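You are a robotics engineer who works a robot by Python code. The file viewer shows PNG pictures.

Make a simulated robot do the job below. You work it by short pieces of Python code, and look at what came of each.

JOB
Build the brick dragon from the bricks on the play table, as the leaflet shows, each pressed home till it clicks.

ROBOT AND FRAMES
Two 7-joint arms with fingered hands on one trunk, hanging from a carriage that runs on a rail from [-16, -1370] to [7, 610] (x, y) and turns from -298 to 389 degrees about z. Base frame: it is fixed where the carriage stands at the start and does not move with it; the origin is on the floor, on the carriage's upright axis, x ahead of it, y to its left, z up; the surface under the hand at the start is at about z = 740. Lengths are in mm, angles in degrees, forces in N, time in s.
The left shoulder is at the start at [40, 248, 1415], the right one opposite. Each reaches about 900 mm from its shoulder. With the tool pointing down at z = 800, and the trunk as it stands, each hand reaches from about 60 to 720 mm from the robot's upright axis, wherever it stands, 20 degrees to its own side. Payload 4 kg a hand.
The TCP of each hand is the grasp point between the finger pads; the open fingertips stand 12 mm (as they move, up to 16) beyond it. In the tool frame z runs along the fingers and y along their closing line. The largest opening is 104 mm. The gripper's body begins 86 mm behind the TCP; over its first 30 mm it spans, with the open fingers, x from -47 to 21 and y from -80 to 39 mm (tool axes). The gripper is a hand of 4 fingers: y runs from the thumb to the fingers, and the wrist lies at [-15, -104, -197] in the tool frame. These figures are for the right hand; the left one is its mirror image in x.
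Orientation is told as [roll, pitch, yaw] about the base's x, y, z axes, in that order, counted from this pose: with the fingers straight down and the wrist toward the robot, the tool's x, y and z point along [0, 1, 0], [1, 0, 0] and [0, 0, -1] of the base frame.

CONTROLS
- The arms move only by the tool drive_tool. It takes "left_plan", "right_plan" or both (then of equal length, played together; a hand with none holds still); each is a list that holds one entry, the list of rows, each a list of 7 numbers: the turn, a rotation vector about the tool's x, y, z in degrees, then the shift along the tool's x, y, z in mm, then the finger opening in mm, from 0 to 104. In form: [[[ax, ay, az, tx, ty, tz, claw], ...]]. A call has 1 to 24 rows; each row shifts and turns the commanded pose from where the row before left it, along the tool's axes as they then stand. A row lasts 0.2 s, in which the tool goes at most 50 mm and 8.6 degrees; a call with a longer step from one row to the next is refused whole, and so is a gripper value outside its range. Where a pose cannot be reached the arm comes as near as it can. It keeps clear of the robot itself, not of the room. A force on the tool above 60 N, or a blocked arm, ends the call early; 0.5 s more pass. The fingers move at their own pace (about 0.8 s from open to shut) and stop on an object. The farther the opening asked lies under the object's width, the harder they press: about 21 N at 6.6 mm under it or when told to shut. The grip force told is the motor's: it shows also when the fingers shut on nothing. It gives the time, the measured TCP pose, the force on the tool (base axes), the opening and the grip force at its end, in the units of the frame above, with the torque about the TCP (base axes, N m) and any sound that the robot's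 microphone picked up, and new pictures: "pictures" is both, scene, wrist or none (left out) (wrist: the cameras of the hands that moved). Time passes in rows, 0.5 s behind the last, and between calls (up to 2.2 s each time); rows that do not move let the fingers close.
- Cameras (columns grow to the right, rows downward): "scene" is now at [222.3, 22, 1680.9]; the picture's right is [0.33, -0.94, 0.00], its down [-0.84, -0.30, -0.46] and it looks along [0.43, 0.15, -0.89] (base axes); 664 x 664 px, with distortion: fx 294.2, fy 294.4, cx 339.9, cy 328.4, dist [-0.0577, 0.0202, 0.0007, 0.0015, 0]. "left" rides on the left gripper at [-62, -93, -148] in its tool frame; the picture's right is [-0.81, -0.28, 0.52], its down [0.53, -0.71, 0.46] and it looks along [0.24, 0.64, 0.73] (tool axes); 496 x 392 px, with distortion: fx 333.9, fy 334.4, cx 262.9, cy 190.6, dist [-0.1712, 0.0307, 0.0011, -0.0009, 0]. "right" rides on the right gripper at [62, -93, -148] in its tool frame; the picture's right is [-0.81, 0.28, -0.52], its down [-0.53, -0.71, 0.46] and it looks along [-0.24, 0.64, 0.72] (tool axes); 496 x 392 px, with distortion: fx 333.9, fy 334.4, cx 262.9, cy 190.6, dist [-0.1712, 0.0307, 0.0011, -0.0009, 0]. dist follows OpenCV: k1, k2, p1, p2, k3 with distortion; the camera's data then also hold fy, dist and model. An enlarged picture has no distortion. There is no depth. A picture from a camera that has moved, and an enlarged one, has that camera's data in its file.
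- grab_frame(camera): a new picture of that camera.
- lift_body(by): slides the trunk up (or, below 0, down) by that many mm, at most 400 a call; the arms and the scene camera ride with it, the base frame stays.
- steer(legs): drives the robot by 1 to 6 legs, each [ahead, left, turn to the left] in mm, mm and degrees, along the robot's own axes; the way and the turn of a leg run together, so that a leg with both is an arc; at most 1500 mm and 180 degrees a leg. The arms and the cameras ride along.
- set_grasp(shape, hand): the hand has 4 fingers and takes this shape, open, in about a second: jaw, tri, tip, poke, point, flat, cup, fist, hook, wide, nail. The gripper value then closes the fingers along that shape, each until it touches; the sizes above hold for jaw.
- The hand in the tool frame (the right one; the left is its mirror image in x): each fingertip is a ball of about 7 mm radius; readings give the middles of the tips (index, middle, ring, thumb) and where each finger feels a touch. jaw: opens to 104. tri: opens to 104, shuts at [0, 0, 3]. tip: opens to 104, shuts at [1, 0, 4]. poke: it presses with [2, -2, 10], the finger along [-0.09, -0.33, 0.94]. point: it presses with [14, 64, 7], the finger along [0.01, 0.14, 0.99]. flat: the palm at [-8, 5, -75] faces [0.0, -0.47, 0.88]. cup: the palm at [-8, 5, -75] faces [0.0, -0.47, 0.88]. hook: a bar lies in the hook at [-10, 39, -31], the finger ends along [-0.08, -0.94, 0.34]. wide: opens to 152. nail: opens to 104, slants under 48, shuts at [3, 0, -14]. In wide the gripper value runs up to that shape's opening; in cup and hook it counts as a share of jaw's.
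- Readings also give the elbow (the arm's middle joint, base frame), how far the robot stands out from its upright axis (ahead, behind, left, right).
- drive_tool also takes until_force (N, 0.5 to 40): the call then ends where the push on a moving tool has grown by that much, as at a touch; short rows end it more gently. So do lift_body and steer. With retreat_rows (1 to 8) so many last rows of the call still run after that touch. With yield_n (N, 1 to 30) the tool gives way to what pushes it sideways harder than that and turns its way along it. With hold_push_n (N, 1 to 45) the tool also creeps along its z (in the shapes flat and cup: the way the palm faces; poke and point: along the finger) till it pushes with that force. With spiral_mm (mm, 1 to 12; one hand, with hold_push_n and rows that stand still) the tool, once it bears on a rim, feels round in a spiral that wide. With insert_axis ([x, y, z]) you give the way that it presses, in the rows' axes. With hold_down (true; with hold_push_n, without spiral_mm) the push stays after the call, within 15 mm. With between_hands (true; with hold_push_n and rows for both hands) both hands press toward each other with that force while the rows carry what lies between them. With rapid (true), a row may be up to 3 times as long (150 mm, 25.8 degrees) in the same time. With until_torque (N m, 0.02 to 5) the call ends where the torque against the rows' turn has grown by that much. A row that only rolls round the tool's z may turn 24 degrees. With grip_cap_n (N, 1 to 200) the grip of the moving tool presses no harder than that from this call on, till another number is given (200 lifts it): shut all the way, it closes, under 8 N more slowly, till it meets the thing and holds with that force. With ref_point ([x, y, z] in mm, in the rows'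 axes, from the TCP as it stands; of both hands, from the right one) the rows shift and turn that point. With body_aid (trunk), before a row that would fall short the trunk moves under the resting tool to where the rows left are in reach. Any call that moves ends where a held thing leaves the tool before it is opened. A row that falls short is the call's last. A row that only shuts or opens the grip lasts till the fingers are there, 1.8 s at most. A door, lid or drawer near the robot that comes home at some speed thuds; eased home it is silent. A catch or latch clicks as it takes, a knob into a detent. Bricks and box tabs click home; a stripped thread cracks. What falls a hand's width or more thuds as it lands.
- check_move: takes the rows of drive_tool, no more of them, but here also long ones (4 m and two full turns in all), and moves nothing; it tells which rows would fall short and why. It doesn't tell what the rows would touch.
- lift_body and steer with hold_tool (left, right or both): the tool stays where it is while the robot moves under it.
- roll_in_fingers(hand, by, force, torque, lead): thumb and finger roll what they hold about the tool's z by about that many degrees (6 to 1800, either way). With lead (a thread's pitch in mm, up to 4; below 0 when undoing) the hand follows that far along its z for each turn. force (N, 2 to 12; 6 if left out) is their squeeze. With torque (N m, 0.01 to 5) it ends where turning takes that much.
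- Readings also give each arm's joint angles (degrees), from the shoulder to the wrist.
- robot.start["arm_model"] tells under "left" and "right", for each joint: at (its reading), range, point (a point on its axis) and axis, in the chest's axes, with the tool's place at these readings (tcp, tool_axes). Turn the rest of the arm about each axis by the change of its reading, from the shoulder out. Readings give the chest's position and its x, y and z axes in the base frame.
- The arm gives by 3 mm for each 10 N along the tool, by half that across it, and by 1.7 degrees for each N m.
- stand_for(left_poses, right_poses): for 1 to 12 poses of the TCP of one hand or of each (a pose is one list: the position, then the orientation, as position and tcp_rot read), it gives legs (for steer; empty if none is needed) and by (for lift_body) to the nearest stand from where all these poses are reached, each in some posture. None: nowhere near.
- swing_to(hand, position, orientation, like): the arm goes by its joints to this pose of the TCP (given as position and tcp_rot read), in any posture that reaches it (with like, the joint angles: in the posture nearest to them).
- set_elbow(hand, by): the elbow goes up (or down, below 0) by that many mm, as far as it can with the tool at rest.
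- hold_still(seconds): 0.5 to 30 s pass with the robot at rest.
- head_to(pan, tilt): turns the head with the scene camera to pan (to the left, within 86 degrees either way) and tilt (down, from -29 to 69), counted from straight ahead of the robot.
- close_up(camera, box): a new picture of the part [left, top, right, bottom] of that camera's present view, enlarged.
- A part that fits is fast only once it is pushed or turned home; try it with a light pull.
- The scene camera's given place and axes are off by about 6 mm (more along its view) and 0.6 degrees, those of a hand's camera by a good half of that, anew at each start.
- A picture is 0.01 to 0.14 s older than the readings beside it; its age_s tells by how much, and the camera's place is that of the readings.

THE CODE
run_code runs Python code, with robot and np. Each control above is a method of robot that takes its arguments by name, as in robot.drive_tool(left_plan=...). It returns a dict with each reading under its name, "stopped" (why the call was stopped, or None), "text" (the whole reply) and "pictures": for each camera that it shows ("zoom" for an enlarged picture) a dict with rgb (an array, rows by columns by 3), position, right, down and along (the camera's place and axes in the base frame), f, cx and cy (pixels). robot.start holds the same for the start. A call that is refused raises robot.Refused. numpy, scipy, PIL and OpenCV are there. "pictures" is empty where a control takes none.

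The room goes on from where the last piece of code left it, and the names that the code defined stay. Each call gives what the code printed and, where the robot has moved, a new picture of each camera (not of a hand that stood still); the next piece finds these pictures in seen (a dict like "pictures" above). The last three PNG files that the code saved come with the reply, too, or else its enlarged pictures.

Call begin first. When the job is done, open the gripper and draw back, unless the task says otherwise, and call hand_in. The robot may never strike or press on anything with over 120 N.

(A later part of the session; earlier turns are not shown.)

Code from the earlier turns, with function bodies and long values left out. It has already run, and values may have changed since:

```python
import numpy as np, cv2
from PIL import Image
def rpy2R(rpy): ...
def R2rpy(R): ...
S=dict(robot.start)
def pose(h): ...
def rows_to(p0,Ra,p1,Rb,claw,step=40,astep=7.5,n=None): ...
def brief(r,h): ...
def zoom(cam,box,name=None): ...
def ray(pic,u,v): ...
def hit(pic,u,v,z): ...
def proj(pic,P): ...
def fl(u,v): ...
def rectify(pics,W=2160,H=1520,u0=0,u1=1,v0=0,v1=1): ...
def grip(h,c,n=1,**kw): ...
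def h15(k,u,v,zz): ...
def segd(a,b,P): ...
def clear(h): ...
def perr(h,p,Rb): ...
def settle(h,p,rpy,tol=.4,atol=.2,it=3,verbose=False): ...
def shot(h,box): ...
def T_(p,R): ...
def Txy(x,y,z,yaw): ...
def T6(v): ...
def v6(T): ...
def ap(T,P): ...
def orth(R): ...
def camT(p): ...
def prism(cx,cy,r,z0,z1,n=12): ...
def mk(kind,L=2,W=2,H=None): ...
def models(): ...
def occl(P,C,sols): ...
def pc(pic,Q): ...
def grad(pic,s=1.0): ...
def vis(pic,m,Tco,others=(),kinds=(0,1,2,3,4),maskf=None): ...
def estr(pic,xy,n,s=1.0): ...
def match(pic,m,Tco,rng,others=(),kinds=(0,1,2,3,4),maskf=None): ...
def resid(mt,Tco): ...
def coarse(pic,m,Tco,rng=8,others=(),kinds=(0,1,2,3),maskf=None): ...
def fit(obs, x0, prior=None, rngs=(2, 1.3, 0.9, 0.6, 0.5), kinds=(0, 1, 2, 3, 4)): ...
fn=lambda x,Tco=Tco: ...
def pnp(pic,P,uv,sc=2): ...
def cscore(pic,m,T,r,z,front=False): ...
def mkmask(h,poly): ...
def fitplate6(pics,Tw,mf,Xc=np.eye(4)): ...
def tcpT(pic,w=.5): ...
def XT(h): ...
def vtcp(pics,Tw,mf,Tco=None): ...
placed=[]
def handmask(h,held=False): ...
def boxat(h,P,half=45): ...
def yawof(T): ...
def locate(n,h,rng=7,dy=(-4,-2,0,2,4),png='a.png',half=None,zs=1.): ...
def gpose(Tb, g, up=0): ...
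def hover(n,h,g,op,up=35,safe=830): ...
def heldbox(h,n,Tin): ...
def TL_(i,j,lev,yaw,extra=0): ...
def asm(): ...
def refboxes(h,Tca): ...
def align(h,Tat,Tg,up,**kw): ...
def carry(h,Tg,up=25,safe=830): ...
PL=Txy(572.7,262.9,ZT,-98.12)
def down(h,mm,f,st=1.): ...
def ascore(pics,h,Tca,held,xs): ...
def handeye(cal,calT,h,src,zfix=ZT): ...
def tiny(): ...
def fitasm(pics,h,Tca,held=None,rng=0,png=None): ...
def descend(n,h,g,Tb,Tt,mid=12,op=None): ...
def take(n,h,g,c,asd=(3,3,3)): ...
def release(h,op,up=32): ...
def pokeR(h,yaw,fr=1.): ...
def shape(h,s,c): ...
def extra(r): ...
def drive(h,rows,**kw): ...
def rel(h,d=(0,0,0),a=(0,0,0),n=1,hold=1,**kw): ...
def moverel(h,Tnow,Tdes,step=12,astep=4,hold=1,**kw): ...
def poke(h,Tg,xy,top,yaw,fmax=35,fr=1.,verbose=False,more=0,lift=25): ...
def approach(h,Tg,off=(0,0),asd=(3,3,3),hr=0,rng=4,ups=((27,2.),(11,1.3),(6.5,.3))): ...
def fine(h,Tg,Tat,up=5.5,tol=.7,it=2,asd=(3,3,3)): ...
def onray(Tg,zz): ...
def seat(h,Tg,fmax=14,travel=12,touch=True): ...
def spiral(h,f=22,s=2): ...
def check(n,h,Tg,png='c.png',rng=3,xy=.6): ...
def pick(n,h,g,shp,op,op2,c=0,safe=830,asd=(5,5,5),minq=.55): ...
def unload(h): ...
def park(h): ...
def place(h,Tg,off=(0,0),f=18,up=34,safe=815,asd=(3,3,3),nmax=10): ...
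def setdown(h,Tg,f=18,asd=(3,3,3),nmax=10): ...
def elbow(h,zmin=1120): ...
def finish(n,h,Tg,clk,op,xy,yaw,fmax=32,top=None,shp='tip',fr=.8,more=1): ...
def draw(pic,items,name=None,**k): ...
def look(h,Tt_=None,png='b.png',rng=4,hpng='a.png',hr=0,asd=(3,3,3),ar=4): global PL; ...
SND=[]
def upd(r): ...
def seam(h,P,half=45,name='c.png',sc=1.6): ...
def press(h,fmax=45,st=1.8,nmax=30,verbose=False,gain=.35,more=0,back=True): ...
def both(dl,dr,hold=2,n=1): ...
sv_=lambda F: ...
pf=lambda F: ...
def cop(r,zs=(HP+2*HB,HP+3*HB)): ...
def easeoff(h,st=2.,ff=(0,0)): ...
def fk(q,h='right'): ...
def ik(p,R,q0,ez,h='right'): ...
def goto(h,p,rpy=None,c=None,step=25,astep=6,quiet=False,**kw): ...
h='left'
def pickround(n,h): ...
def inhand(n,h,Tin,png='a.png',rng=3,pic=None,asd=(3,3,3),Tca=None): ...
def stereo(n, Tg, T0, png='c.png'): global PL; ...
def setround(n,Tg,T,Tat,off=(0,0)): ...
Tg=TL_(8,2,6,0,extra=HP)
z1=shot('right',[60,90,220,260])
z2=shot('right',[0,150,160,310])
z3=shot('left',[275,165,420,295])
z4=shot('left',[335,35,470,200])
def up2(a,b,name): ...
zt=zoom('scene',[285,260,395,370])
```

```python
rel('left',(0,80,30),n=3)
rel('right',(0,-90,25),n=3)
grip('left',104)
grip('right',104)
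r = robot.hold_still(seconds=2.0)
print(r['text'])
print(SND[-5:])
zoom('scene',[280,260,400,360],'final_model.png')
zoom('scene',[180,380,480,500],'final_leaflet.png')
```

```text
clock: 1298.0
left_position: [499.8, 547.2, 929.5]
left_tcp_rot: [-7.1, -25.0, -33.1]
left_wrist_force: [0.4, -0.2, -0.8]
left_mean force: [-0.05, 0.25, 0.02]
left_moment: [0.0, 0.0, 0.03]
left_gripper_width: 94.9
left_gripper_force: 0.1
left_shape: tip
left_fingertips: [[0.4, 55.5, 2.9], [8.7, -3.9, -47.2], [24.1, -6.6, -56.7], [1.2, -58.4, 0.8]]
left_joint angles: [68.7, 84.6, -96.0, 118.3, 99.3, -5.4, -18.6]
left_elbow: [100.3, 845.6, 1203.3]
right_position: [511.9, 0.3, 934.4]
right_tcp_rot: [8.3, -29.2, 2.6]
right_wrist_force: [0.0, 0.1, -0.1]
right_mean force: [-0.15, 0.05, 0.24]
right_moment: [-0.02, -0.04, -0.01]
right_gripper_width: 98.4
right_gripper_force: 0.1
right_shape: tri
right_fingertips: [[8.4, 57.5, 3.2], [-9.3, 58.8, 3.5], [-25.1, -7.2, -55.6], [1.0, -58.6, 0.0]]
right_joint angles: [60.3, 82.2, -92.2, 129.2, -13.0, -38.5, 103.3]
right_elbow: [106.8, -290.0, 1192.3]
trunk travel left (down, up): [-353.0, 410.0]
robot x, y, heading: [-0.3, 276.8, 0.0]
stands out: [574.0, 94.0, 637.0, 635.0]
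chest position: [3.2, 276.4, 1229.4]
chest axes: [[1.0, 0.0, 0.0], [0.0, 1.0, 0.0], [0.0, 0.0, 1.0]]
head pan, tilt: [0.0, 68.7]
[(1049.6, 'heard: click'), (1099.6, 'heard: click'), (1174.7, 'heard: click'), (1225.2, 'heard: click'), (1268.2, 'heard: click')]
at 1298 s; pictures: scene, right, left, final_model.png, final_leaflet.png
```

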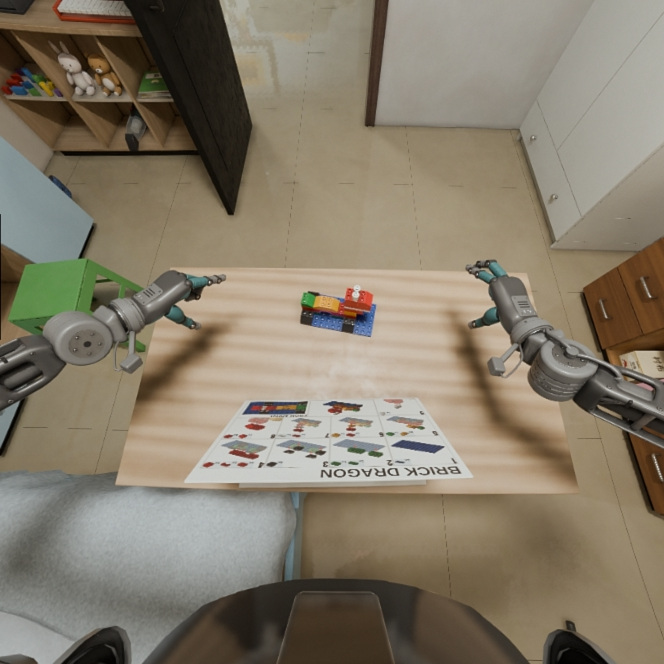

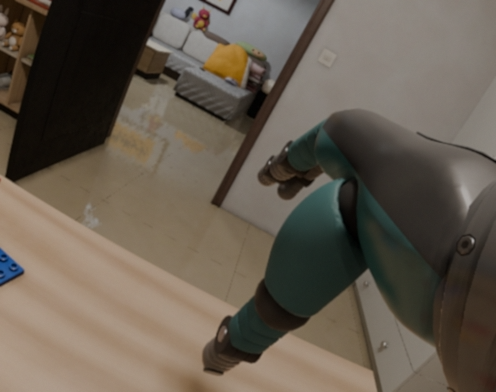

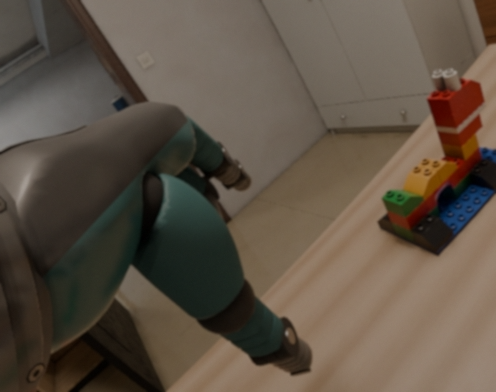

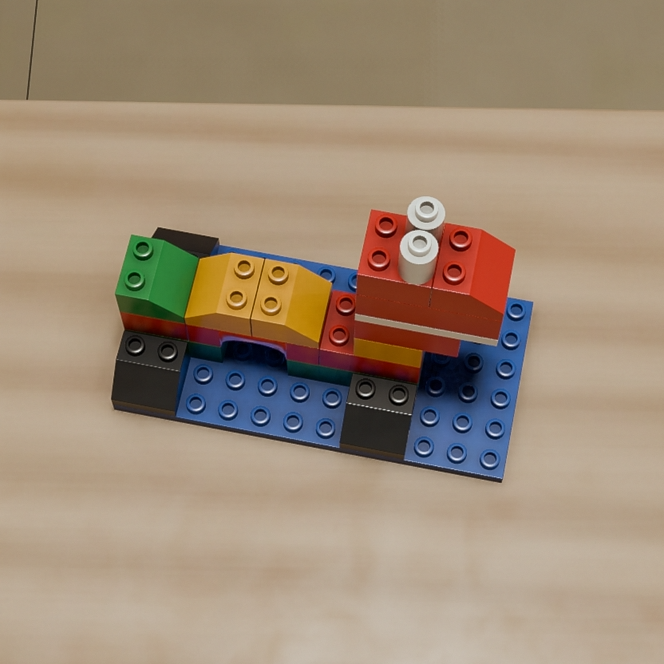

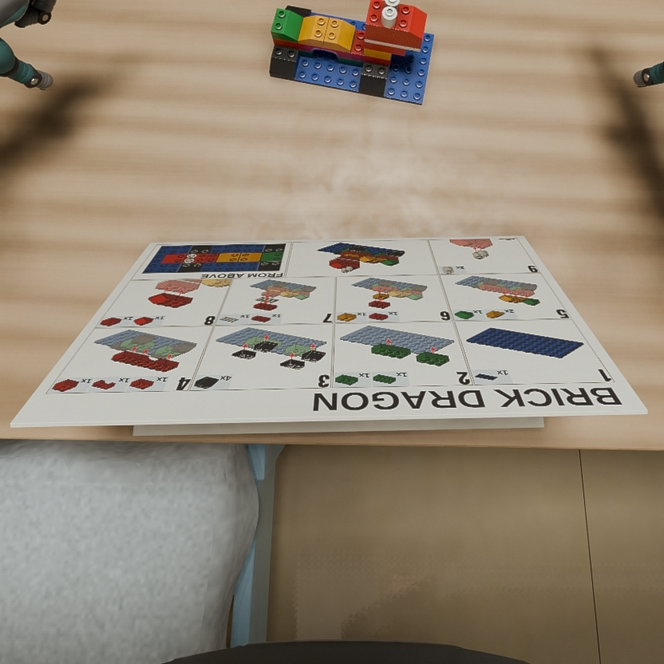

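Request:
hand_in()

```text
Handed in.
```

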